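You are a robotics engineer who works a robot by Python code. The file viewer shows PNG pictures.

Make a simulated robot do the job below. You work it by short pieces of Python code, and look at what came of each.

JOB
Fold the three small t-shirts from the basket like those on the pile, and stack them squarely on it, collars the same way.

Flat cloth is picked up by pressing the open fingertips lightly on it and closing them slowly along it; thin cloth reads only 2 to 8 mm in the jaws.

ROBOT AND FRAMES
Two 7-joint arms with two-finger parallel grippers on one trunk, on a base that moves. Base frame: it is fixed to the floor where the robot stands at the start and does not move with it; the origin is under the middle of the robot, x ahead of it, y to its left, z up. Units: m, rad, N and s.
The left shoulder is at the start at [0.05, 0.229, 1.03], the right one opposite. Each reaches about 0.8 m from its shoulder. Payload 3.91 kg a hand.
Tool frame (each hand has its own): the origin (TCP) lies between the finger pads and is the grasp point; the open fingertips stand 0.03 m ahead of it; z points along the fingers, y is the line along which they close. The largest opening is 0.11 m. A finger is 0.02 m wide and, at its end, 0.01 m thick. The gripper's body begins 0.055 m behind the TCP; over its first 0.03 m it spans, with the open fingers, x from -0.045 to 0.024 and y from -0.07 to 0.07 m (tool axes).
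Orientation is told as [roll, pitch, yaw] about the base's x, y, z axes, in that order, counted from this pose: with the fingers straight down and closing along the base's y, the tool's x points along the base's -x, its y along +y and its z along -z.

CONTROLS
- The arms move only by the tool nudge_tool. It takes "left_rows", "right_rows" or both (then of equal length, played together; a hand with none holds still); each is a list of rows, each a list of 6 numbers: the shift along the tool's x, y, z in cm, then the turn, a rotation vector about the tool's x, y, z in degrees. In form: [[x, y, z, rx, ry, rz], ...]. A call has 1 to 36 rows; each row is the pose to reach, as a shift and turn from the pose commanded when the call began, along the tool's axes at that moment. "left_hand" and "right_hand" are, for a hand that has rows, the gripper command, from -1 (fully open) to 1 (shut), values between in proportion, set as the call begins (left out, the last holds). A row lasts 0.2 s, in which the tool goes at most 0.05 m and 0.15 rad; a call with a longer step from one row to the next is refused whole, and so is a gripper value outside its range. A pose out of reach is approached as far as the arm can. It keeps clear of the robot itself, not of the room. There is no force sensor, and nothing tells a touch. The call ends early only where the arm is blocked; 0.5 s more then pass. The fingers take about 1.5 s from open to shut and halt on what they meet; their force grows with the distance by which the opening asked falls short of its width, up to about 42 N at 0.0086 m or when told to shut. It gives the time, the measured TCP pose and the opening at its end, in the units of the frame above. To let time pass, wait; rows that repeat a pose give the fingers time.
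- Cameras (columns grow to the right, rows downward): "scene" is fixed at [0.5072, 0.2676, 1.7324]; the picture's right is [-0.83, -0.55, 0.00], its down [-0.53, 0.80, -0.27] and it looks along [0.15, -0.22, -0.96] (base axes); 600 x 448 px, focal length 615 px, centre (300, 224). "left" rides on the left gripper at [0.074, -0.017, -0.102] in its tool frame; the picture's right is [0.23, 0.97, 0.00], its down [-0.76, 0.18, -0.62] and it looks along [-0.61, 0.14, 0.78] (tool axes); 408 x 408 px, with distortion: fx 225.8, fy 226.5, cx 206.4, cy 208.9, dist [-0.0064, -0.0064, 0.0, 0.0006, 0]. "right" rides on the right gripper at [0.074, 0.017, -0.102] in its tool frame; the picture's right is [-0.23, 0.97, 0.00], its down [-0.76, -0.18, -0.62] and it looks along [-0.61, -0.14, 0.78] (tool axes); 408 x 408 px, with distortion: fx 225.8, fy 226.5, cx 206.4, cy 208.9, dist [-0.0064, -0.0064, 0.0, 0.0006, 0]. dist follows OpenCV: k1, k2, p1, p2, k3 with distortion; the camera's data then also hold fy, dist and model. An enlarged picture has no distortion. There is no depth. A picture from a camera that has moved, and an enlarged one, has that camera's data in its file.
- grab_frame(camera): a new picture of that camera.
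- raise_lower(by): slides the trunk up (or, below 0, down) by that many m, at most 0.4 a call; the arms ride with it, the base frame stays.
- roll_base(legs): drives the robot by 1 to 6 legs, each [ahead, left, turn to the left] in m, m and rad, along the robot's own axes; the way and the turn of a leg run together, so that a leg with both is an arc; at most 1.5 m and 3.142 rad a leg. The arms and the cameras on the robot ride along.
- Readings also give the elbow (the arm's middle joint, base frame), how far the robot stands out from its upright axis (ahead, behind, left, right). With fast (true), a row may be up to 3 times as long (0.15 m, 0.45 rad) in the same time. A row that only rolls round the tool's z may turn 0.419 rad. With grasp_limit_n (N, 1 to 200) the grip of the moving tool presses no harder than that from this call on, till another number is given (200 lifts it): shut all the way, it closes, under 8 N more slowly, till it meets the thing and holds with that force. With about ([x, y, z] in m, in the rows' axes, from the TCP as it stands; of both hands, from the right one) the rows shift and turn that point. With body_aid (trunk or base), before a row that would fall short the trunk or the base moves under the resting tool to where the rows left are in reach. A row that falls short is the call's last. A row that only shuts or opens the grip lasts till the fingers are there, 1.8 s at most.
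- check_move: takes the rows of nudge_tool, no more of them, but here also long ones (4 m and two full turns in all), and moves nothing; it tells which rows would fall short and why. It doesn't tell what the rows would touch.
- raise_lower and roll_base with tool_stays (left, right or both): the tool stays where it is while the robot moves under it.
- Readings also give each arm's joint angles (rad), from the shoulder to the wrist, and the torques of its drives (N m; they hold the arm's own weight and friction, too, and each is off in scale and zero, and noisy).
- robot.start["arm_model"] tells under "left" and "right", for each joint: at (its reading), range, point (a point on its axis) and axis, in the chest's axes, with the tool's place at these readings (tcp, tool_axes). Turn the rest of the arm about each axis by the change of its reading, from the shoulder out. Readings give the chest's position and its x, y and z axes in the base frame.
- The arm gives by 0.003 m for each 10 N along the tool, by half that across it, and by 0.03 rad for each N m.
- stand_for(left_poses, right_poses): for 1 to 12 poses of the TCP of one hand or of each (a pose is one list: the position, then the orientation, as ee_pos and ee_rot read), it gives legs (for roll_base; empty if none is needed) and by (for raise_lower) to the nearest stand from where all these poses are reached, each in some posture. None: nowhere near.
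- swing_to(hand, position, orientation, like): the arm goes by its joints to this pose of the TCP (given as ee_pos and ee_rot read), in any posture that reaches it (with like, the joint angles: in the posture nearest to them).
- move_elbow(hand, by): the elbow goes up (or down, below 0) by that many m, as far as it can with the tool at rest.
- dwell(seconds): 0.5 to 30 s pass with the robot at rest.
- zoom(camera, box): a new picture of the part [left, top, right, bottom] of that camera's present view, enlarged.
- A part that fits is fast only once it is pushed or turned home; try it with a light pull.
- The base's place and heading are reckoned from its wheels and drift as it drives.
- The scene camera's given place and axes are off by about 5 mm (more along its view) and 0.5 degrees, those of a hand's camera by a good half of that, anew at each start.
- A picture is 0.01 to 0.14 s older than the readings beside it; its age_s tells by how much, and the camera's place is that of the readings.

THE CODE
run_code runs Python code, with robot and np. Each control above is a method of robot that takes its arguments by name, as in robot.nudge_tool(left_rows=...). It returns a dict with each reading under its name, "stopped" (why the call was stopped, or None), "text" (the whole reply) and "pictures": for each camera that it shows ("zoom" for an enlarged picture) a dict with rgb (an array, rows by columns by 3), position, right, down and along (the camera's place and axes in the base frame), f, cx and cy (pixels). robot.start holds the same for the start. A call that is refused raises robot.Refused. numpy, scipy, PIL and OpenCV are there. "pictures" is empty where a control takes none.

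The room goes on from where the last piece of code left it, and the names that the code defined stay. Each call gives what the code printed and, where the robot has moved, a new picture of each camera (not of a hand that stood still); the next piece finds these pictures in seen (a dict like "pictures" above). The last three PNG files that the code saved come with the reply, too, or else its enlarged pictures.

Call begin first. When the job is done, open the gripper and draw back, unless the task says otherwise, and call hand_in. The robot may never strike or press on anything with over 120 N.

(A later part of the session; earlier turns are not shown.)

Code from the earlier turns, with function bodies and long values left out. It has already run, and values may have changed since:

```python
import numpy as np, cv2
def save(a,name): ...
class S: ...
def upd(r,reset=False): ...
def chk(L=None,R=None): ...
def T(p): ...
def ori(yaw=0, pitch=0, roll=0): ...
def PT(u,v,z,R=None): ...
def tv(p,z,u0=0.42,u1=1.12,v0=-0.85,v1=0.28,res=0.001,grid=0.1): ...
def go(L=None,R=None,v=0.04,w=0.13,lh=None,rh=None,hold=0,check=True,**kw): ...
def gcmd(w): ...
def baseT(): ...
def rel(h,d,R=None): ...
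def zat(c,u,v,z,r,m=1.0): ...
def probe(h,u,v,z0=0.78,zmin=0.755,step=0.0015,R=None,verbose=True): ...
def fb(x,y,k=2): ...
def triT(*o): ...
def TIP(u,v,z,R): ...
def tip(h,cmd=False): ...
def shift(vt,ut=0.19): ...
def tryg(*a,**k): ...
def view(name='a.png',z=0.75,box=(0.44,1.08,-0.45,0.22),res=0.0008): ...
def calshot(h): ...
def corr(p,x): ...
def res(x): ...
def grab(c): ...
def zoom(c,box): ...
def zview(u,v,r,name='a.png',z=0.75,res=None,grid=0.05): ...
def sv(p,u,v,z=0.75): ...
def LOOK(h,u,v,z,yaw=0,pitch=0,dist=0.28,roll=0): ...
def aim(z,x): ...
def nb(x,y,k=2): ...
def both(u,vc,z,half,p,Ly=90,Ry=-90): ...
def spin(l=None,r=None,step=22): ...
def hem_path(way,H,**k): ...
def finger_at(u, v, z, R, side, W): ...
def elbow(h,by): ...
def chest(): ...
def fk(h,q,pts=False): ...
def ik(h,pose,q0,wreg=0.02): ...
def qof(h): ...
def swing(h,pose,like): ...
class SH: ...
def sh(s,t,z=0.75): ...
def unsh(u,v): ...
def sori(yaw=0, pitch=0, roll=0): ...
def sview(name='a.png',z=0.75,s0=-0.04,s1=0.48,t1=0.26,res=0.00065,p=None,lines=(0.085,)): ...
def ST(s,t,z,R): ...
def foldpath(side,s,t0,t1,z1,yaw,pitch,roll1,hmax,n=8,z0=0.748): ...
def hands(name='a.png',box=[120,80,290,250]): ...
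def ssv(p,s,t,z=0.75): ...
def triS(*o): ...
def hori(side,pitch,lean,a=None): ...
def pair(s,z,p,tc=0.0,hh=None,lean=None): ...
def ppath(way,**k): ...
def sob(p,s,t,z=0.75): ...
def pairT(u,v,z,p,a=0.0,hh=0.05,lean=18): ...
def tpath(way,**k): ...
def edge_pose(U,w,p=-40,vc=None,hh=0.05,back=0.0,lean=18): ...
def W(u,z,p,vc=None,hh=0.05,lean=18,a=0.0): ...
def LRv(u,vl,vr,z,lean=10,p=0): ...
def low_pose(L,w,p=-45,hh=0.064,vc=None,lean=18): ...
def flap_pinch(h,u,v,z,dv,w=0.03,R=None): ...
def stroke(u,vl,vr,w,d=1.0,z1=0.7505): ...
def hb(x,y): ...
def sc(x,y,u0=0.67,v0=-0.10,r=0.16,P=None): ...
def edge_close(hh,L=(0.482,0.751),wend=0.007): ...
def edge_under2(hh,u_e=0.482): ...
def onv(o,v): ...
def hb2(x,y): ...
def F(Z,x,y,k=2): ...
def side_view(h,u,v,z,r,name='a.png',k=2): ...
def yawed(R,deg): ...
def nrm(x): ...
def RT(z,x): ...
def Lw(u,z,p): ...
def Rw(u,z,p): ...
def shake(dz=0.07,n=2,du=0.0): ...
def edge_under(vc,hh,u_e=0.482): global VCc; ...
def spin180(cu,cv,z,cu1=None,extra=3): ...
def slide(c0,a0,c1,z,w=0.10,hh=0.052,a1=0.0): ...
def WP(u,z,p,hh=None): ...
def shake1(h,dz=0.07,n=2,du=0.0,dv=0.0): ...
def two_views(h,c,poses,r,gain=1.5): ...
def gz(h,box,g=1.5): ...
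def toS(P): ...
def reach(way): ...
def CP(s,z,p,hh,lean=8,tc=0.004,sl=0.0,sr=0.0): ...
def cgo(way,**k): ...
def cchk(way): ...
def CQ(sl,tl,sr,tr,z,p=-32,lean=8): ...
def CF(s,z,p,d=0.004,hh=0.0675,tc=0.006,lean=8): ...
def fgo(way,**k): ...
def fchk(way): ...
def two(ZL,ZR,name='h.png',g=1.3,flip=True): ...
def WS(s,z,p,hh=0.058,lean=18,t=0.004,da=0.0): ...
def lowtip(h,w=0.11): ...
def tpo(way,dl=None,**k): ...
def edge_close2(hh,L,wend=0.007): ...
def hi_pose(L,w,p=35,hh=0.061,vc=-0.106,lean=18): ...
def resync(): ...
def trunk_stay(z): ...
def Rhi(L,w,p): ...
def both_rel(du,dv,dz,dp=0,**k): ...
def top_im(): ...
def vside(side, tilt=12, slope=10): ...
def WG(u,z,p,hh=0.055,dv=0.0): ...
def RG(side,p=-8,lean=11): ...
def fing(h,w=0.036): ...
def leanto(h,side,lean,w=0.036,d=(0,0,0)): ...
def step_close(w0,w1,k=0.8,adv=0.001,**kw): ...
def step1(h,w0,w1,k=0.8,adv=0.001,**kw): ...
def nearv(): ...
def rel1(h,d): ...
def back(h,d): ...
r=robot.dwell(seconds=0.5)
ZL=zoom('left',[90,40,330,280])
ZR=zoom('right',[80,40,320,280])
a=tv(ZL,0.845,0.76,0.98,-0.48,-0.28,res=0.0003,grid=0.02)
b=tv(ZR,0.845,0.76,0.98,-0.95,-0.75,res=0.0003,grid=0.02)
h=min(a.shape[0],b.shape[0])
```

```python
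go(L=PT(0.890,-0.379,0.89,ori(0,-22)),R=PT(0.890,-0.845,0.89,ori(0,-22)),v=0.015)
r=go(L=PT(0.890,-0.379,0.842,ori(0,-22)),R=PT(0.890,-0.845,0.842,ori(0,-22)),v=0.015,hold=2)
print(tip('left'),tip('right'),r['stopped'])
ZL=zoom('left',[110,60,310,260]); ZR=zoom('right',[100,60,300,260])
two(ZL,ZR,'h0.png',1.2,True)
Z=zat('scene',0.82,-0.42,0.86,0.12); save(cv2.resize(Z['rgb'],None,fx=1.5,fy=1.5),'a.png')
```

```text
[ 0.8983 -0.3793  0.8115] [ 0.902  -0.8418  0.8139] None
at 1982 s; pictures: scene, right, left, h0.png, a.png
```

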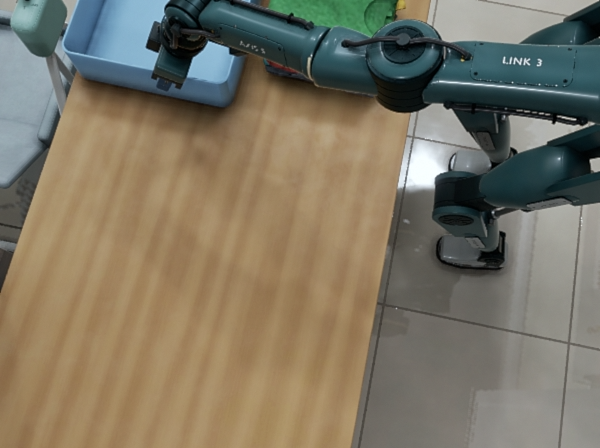

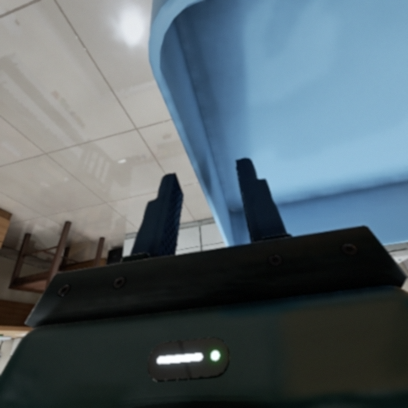

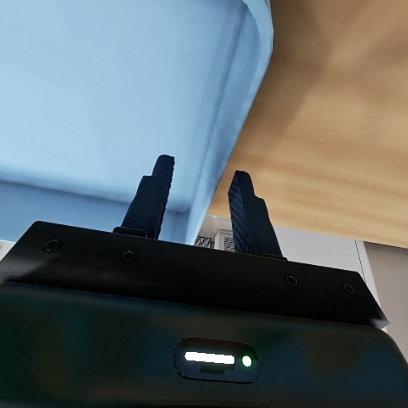

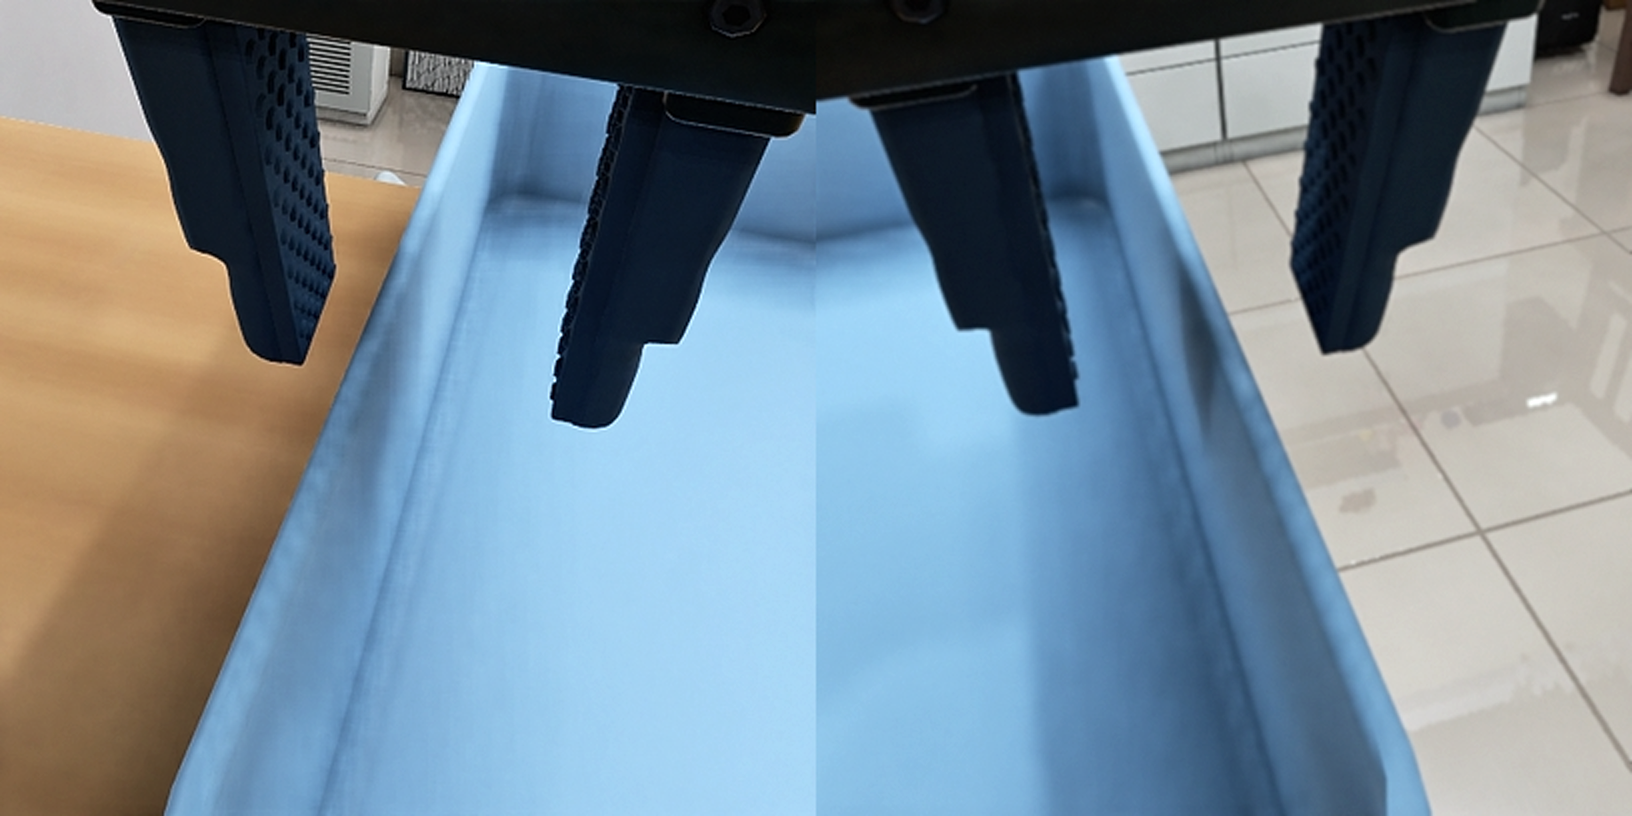

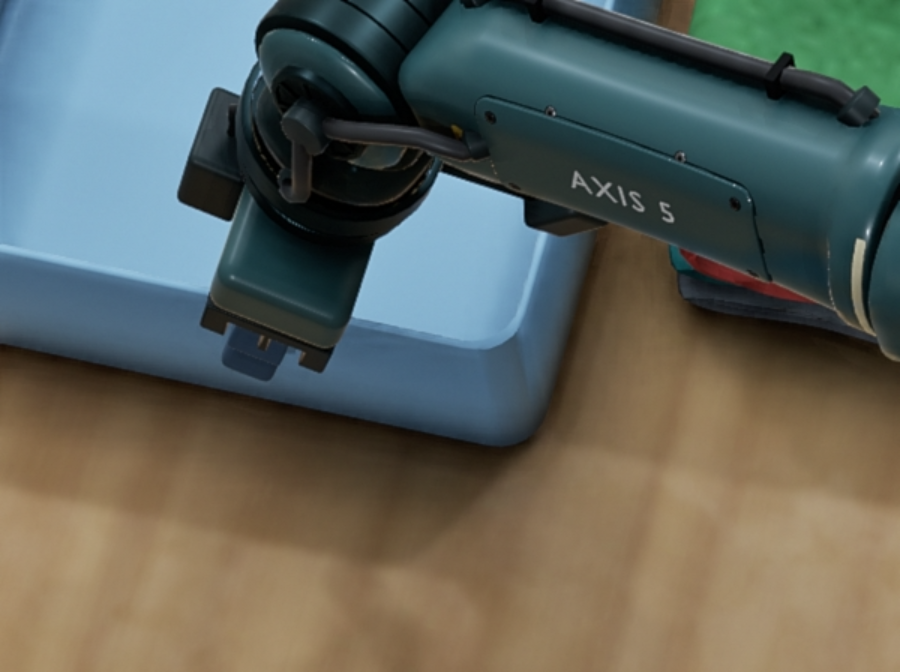

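```python
r=go(L=S.cmd['left'],R=S.cmd['right'],lh=1,rh=1,hold=8,grasp_limit_n=200)
print(r['left_grip_width'],r['right_grip_width'],tip('left'),tip('right'))
r=both_rel(0,0,0.04,v=0.008,hold=3)
print(r['left_grip_width'],r['right_grip_width'],tip('left'),tip('right'),r['stopped'])
print(T(np.array(r['left_elbow'])),T(np.array(r['right_elbow'])))
Z=zat('scene',0.88,-0.42,0.86,0.18); save(cv2.resize(Z['rgb'],None,fx=1.5,fy=1.5),'a.png')
```

```text
0.0035 0.0034 [ 0.899  -0.3747  0.8124] [ 0.9018 -0.8463  0.8143]
0.0035 0.0034 [ 0.8981 -0.3765  0.8513] [ 0.9006 -0.8468  0.8521] None
[ 0.5333 -0.2915  1.1147] [ 0.5235 -0.892   1.0785]
at 1986 s; pictures: scene, right, left, a.png
```

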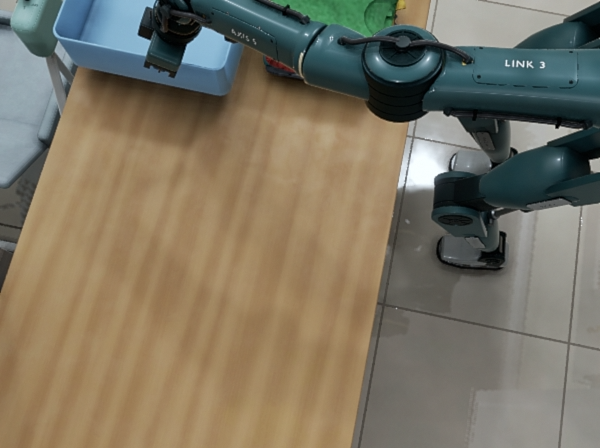

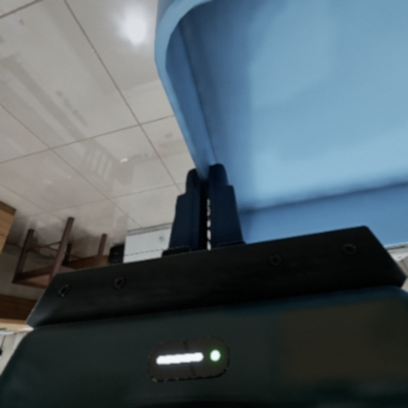

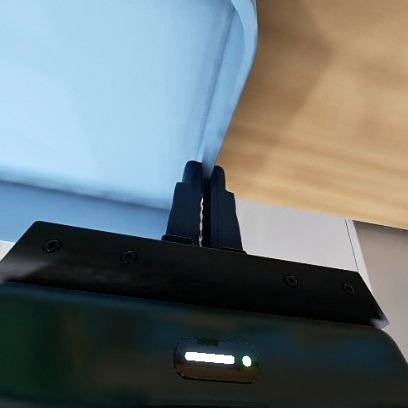

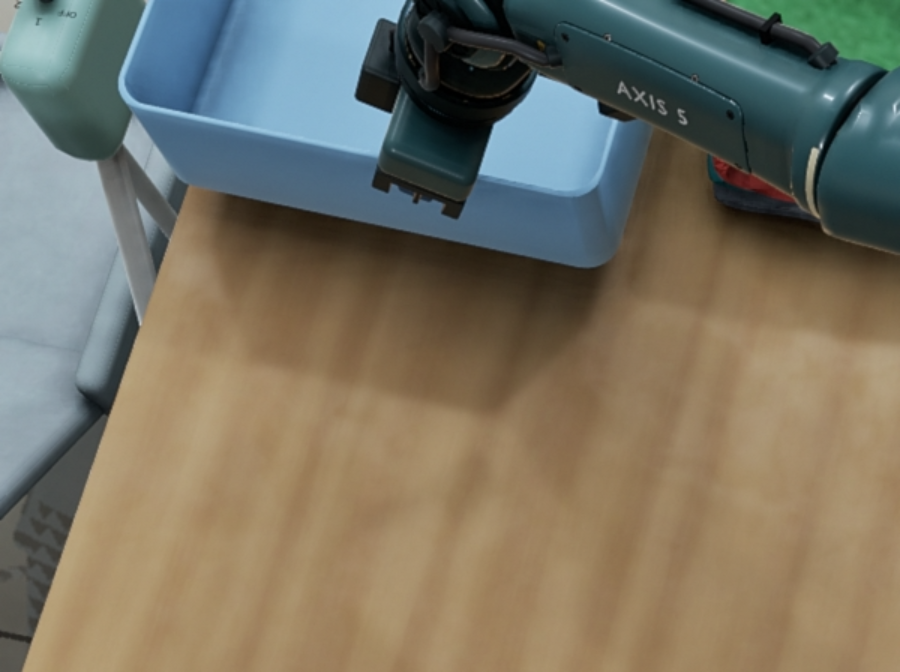

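```python
def bothrel_keep(du,dv,dz,**k):
    return go(L=rel1('left',(du,dv,dz)),R=rel1('right',(du,dv,dz)),**k)
# take the slight tension out: commanded spacing = measured spacing
go(L=rel1('left',(-0.004,0.003,-0.018)),R=rel1('right',(-0.004,-0.002,-0.018)),v=0.008,hold=1)
def rollT(du,dv):
    bu,bv,h=baseT(); c,s=np.cos(h),np.sin(h)
    r=robot.roll_base(legs=[[float(c*du+s*dv),float(-s*du+c*dv),0.]]); upd(r,True); print(r['stopped'],baseT()); return r
r=rollT(0,0.15)
print(r['left_grip_width'],r['right_grip_width'],tip('left'),tip('right'))
p=zview(0.8,-0.35,0.36,'a.png',z=0.865)
```

```text
None (np.float64(0.18647435013924304), np.float64(-0.4084974501023807), np.float64(0.03126355231723049))
0.0035 0.0034 [ 0.8957 -0.225   0.8337] [ 0.8979 -0.6961  0.8349]
at 1989 s; pictures: scene, right, left, a.png
```

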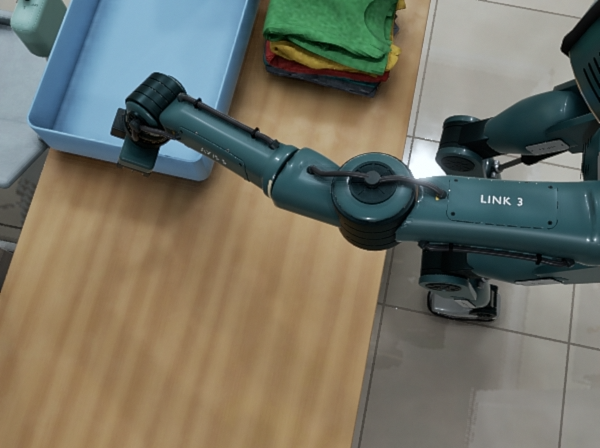

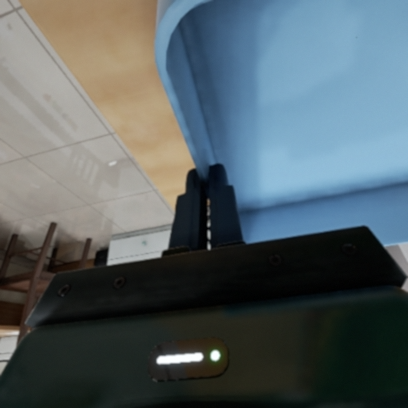

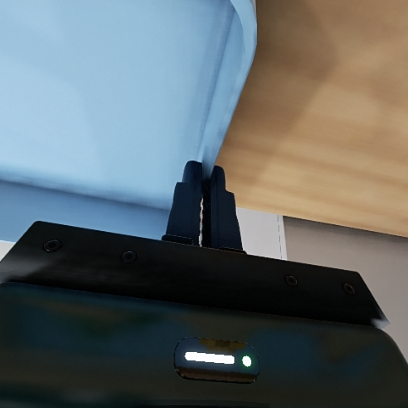

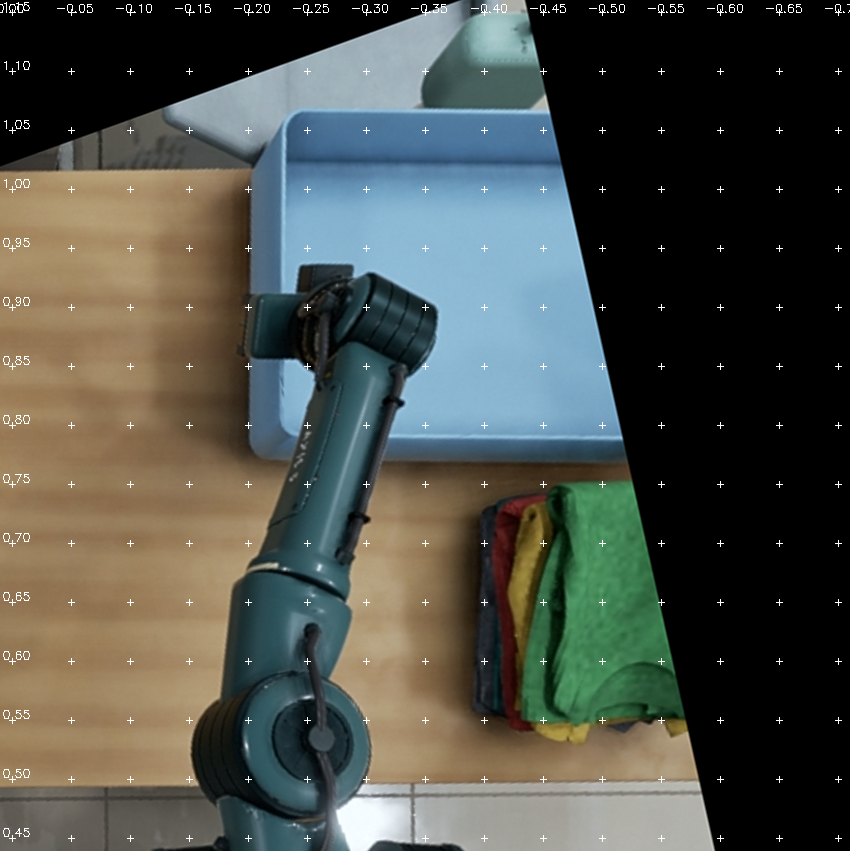

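```python
bothrel_keep(0,0,0.015,v=0.008)
r=rollT(0.002,0.14)
print(r['left_grip_width'],r['right_grip_width'],tip('left'),tip('right'))
p=zview(0.8,-0.35,0.36,'a.png',z=0.88)
```

```text
None (np.float64(0.18653843676957793), np.float64(-0.2663473326458558), np.float64(0.0392635523172305))
0.0035 0.0034 [ 0.8961 -0.0839  0.8493] [ 0.8985 -0.5552  0.8495]
at 1992 s; pictures: scene, right, left, a.png
```

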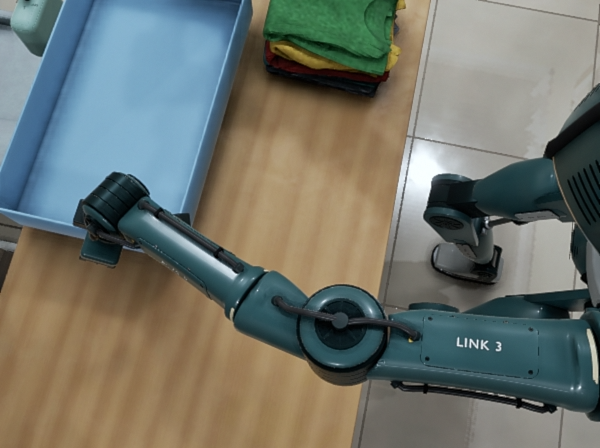

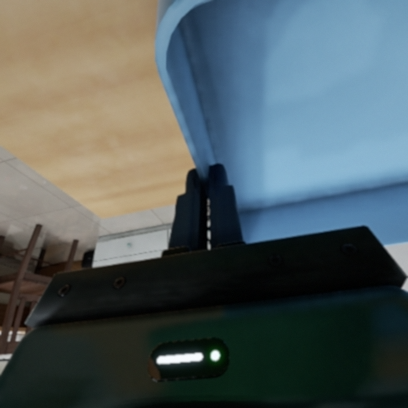

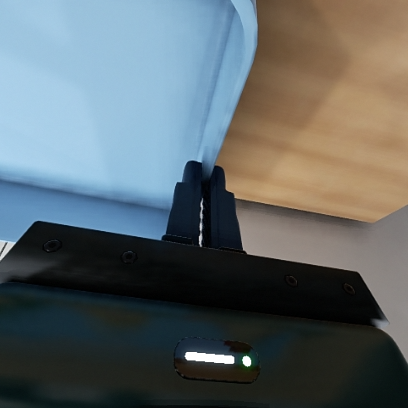

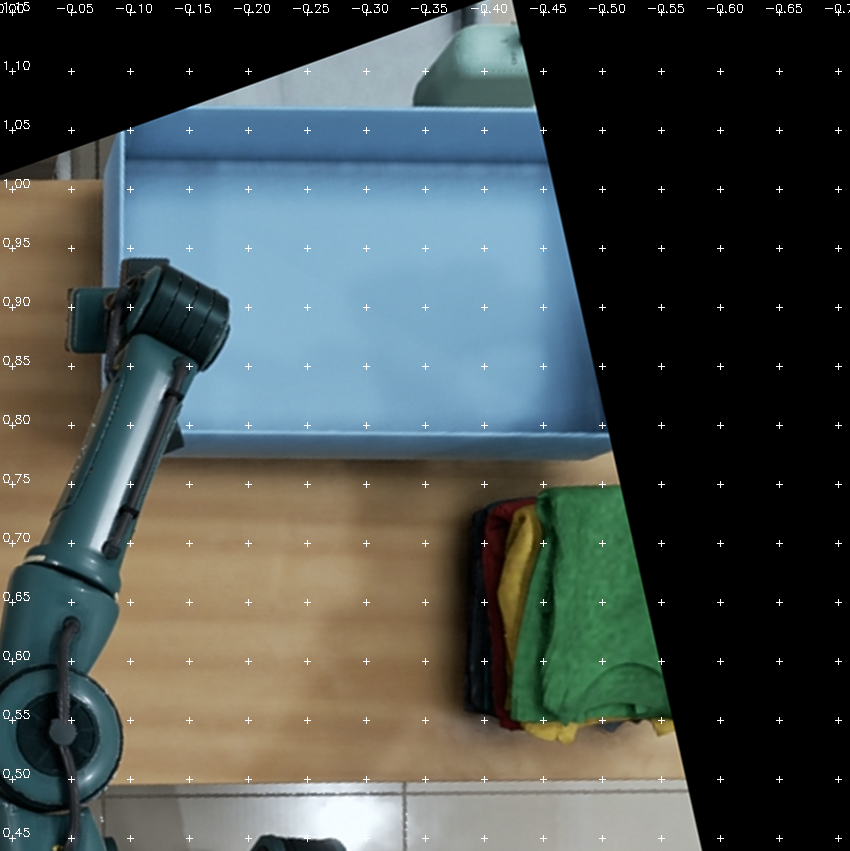

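```python
r=rollT(0.0,0.172)
print(r['left_grip_width'],r['right_grip_width'],tip('left'),tip('right'))
p=zview(0.75,-0.22,0.38,'a.png',z=0.88)
print(chk(L=rel1('left',(-0.215,0,0)),R=rel1('right',(-0.215,0,0))))
```

```text
None (np.float64(0.18545124635091664), np.float64(-0.09274241331177252), np.float64(0.034263552317230495))
0.0035 0.0034 [0.8967 0.0891 0.8494] [ 0.8995 -0.383   0.8499]
every row is in reach
None
at 1994 s; pictures: scene, right, left, a.png
```

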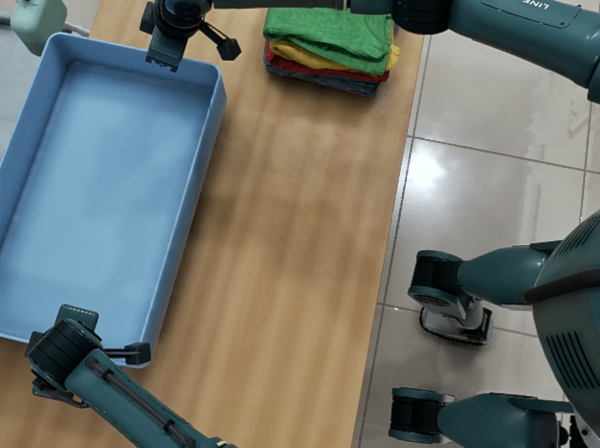

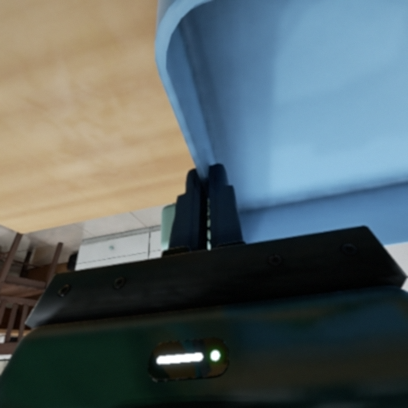

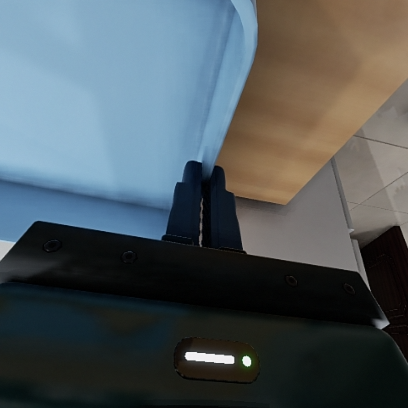

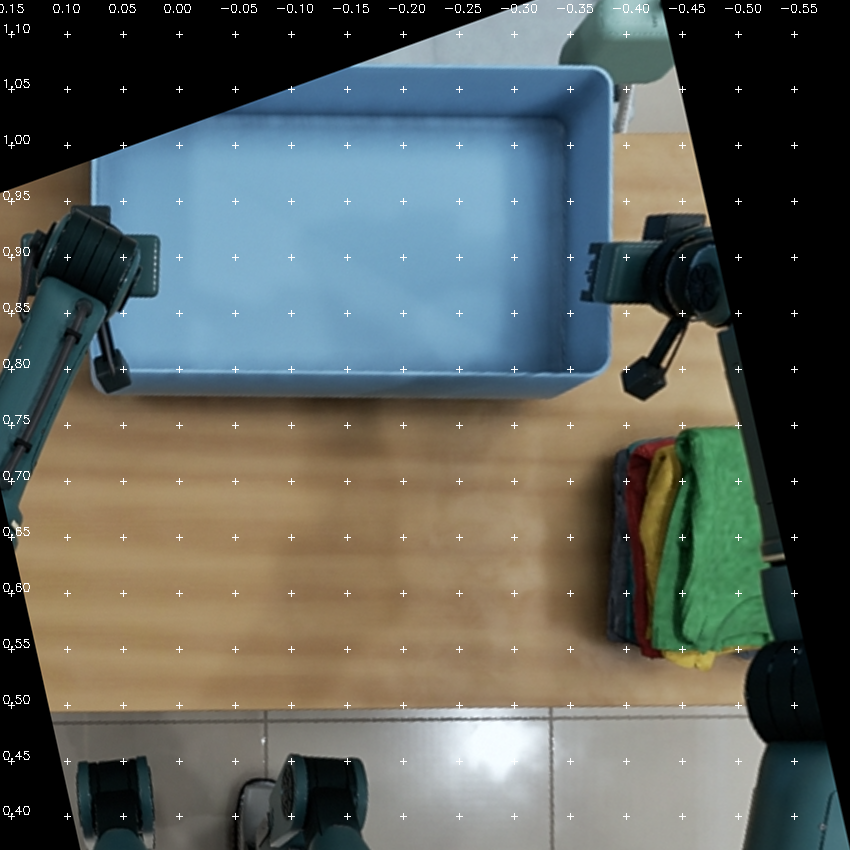

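```python
r=bothrel_keep(-0.11,0,0,v=0.02)
p0=grab('scene'); save(p0['rgb'],'s.png')
r=bothrel_keep(-0.11,0,0,v=0.02,hold=2)
print(r['stopped'],r['left_grip_width'],r['right_grip_width'],tip('left'),tip('right'))
print(T(np.array(r['left_elbow'])),T(np.array(r['right_elbow'])))
p=zview(0.72,-0.22,0.38,'a.png',z=0.88)
```

```text
None 0.0035 0.0034 [0.6777 0.0881 0.8485] [ 0.6806 -0.3826  0.8505]
[0.4662 0.3414 1.149 ] [ 0.3787 -0.5861  1.0794]
at 1998 s; pictures: scene, right, left, s.png, a.png
```

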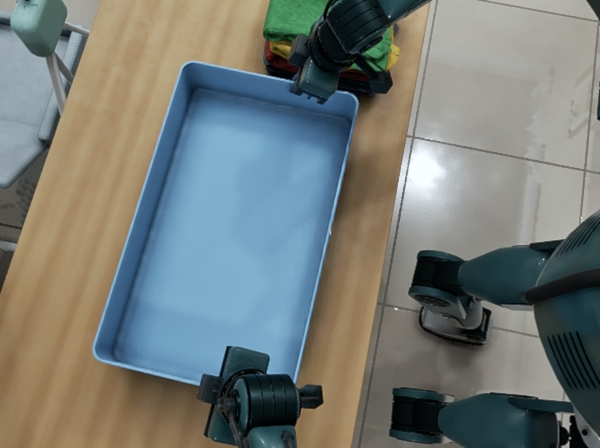

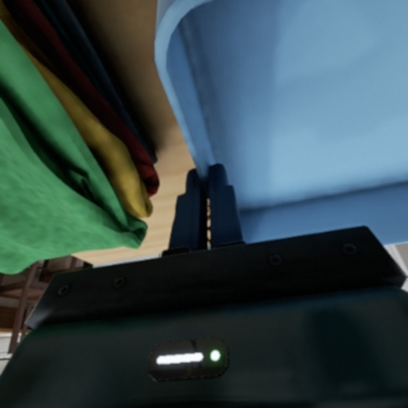

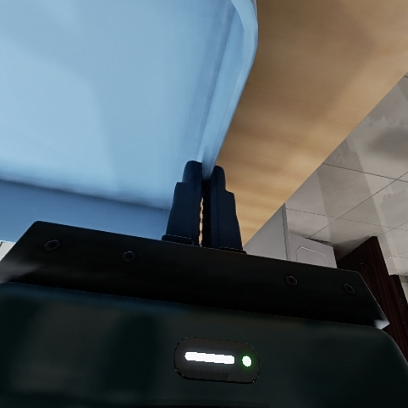

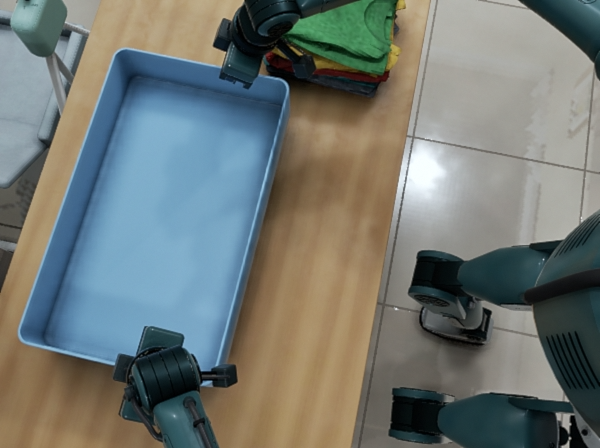

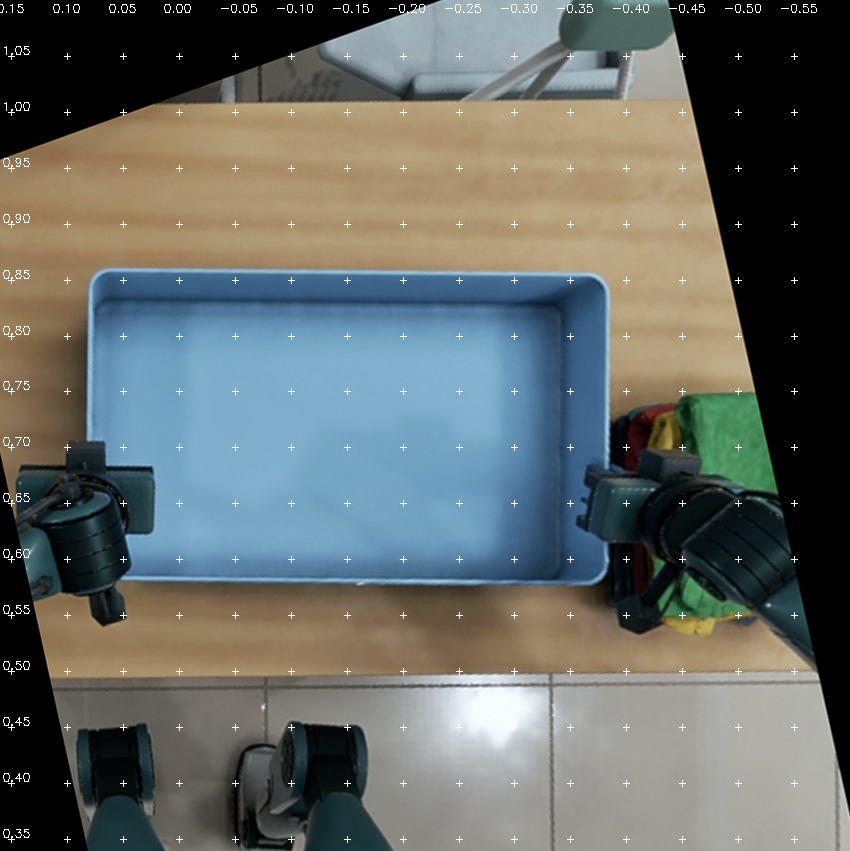

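```python
r=bothrel_keep(-0.004,-0.003,-0.025,v=0.008)
r=bothrel_keep(0,0,-0.0125,v=0.003,hold=3)
print(r['stopped'],tip('left'),tip('right'))
r=go(L=S.cmd['left'],R=S.cmd['right'],lh=gcmd(0.03),rh=gcmd(0.03),hold=6)
print(r['left_grip_width'],r['right_grip_width'],tip('left'),tip('right'))
r=bothrel_keep(0,0,0.07,v=0.012)
r=bothrel_keep(0,0,0.08,v=0.03,hold=2)
print(r['stopped'],tip('left'),tip('right'))
p=zview(0.72,-0.22,0.38,'a.png',z=0.845)
```

```text
None [0.6732 0.0851 0.8123] [ 0.6772 -0.3858  0.8138]
0.0295 0.0294 [0.6723 0.0852 0.8111] [ 0.676  -0.3859  0.811 ]
None [0.6745 0.0841 0.9599] [ 0.6754 -0.3848  0.9613]
at 2007 s; pictures: scene, right, left, a.png
```

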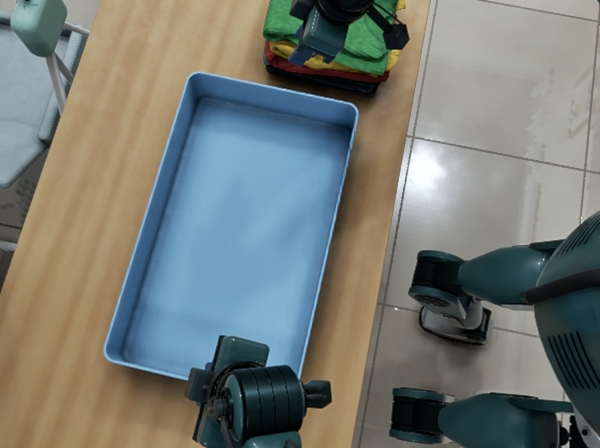

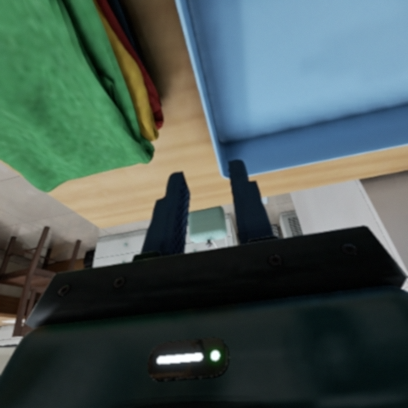

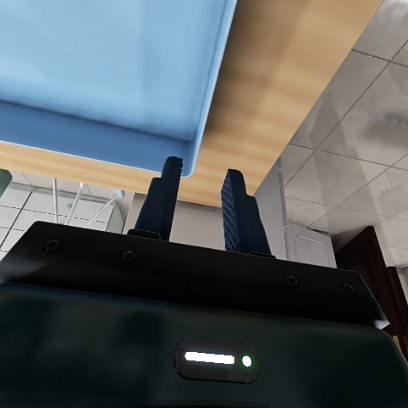

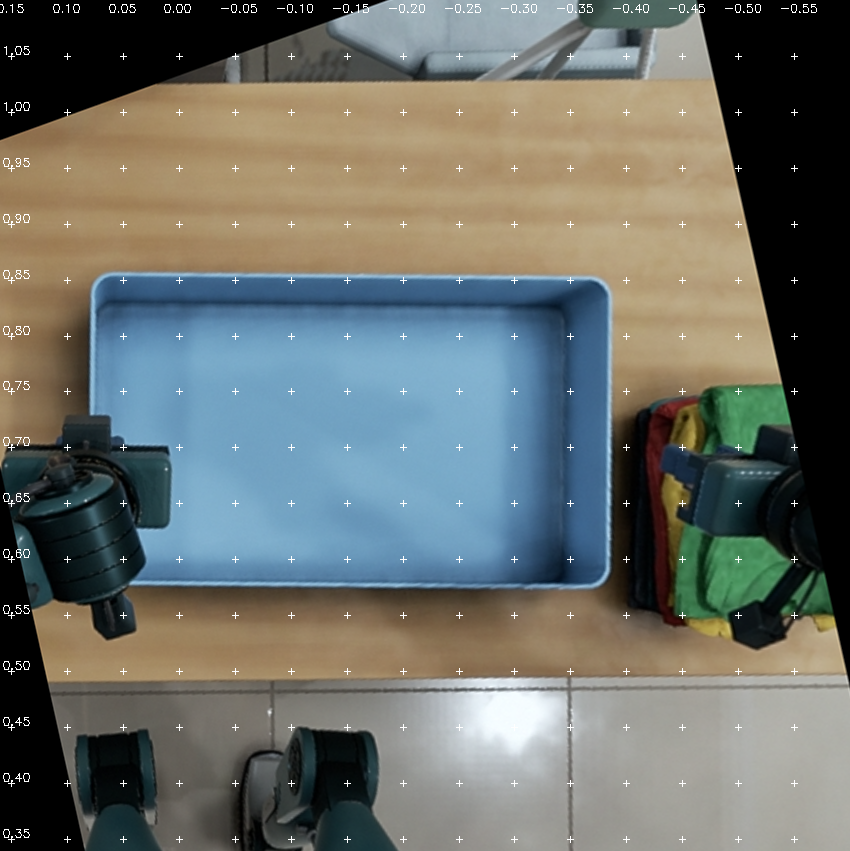

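```python
print(chk(R=PT(0.60,-0.56,1.04,ori(0,-5))))
r=go(L=PT(0.55,0.10,1.03,ori(0,-5)),R=PT(0.66,-0.565,1.04,ori(0,0)),v=0.03,lh=-1,rh=-1,hold=3)
Z=zat('right',0.65,-0.55,0.85,0.125)
save(np.clip(cv2.resize(Z['rgb'][::-1,::-1],None,fx=2,fy=2,interpolation=cv2.INTER_CUBIC)*1.3,0,255).astype(np.uint8),'a.png')
r=go(R=PT(0.47,-0.565,0.97,ori(0,-15)),v=0.03,hold=3)
Z=zat('right',0.60,-0.55,0.81,0.11)
save(np.clip(cv2.resize(Z['rgb'][::-1,::-1],None,fx=2,fy=2,interpolation=cv2.INTER_CUBIC)*1.3,0,255).astype(np.uint8),'b.png')
print(r['stopped'],tip('left'),tip('right'))
```

```text
every row is in reach
None
None [0.5527 0.0998 0.9985] [ 0.4792 -0.5638  0.9422]
at 2011 s; pictures: scene, right, left, a.png, b.png
```

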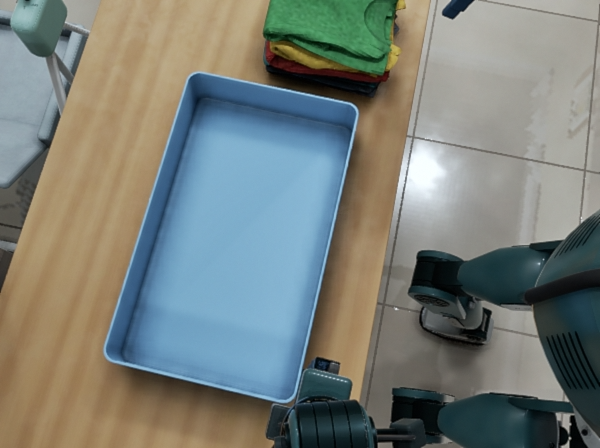

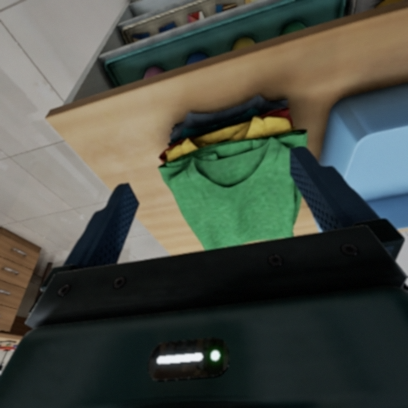

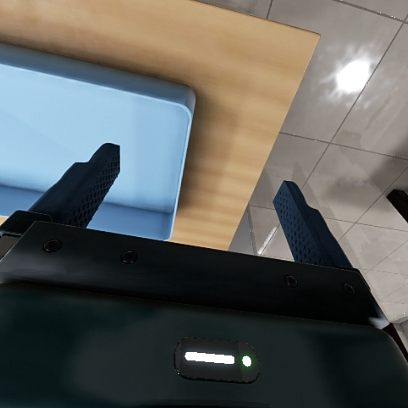

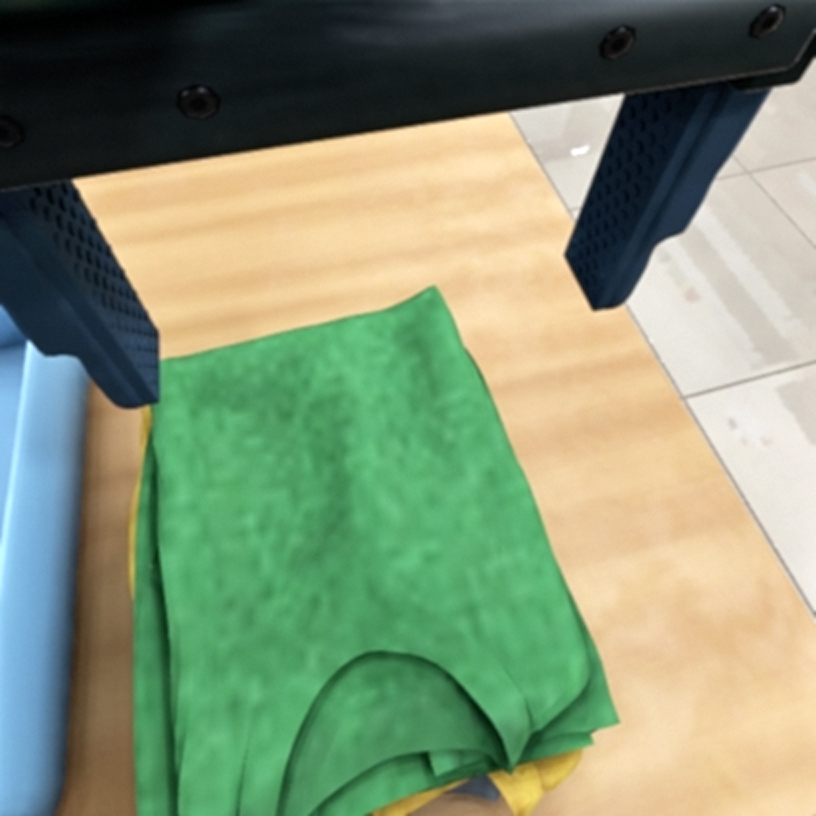

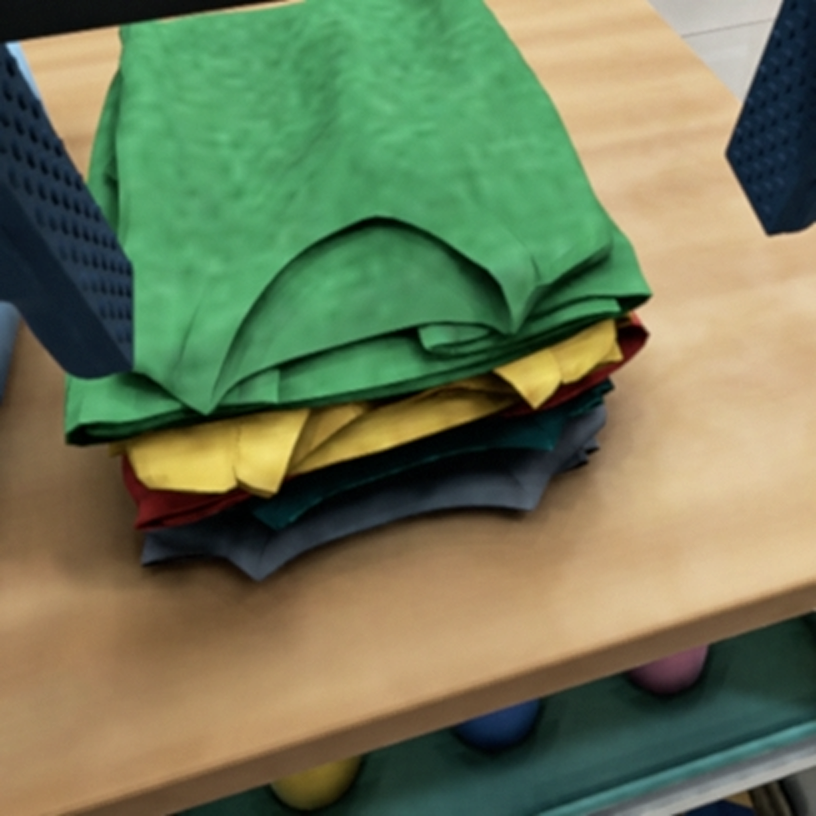

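```python
s0=zat('scene',0.65,-0.5,0.82,0.13)
r=go(L=PT(0.52,0.12,1.05,ori(0,-5)),R=PT(0.50,-0.38,1.05,ori(0,-5)),v=0.03)
r=rollT(-0.13,0.0)
r=robot.dwell(seconds=8); upd(r,True)
s1=zat('scene',0.65,-0.5,0.82,0.13)
save(np.hstack([s0['rgb'],s1['rgb']]),'a.png')
print(r['left_grip_width'], r['right_grip_width'], tip('left'), tip('right'))
```

```text
None (np.float64(0.0608056971072601), np.float64(-0.08898914090663052), np.float64(0.0402635523172305))
0.1098 0.1099 [0.3915 0.1203 1.019 ] [ 0.3737 -0.3776  1.0198]
at 2022 s; pictures: scene, right, left, a.png
```

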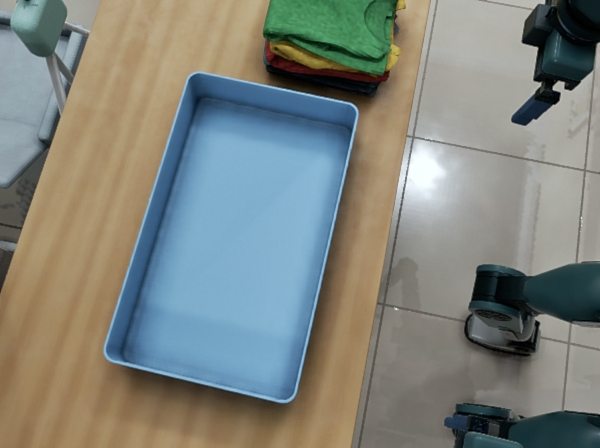

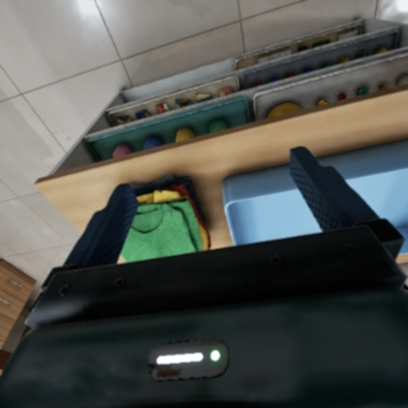

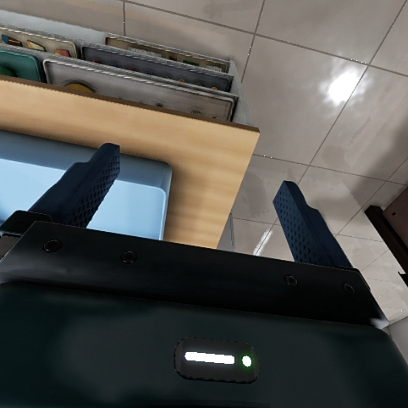

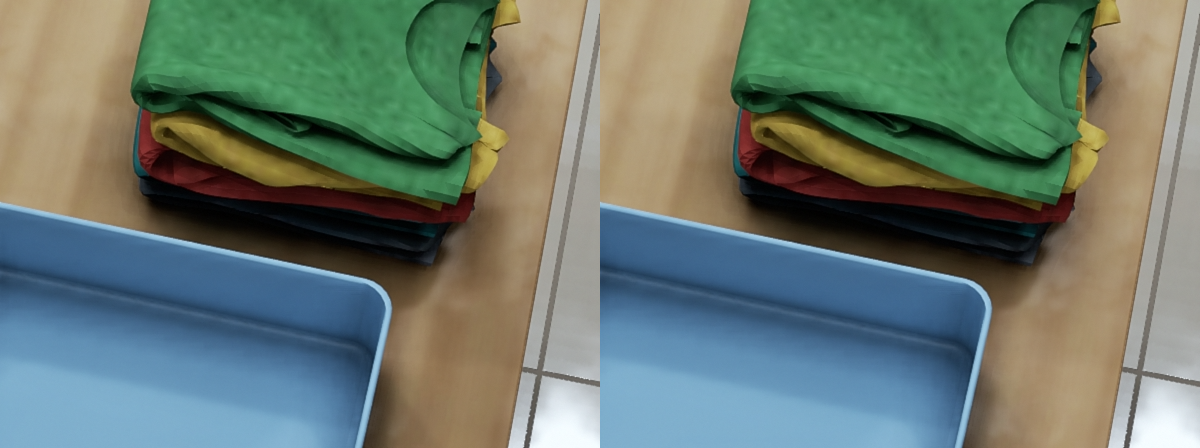

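Request:
hand_in()

```text
Handed in.
```

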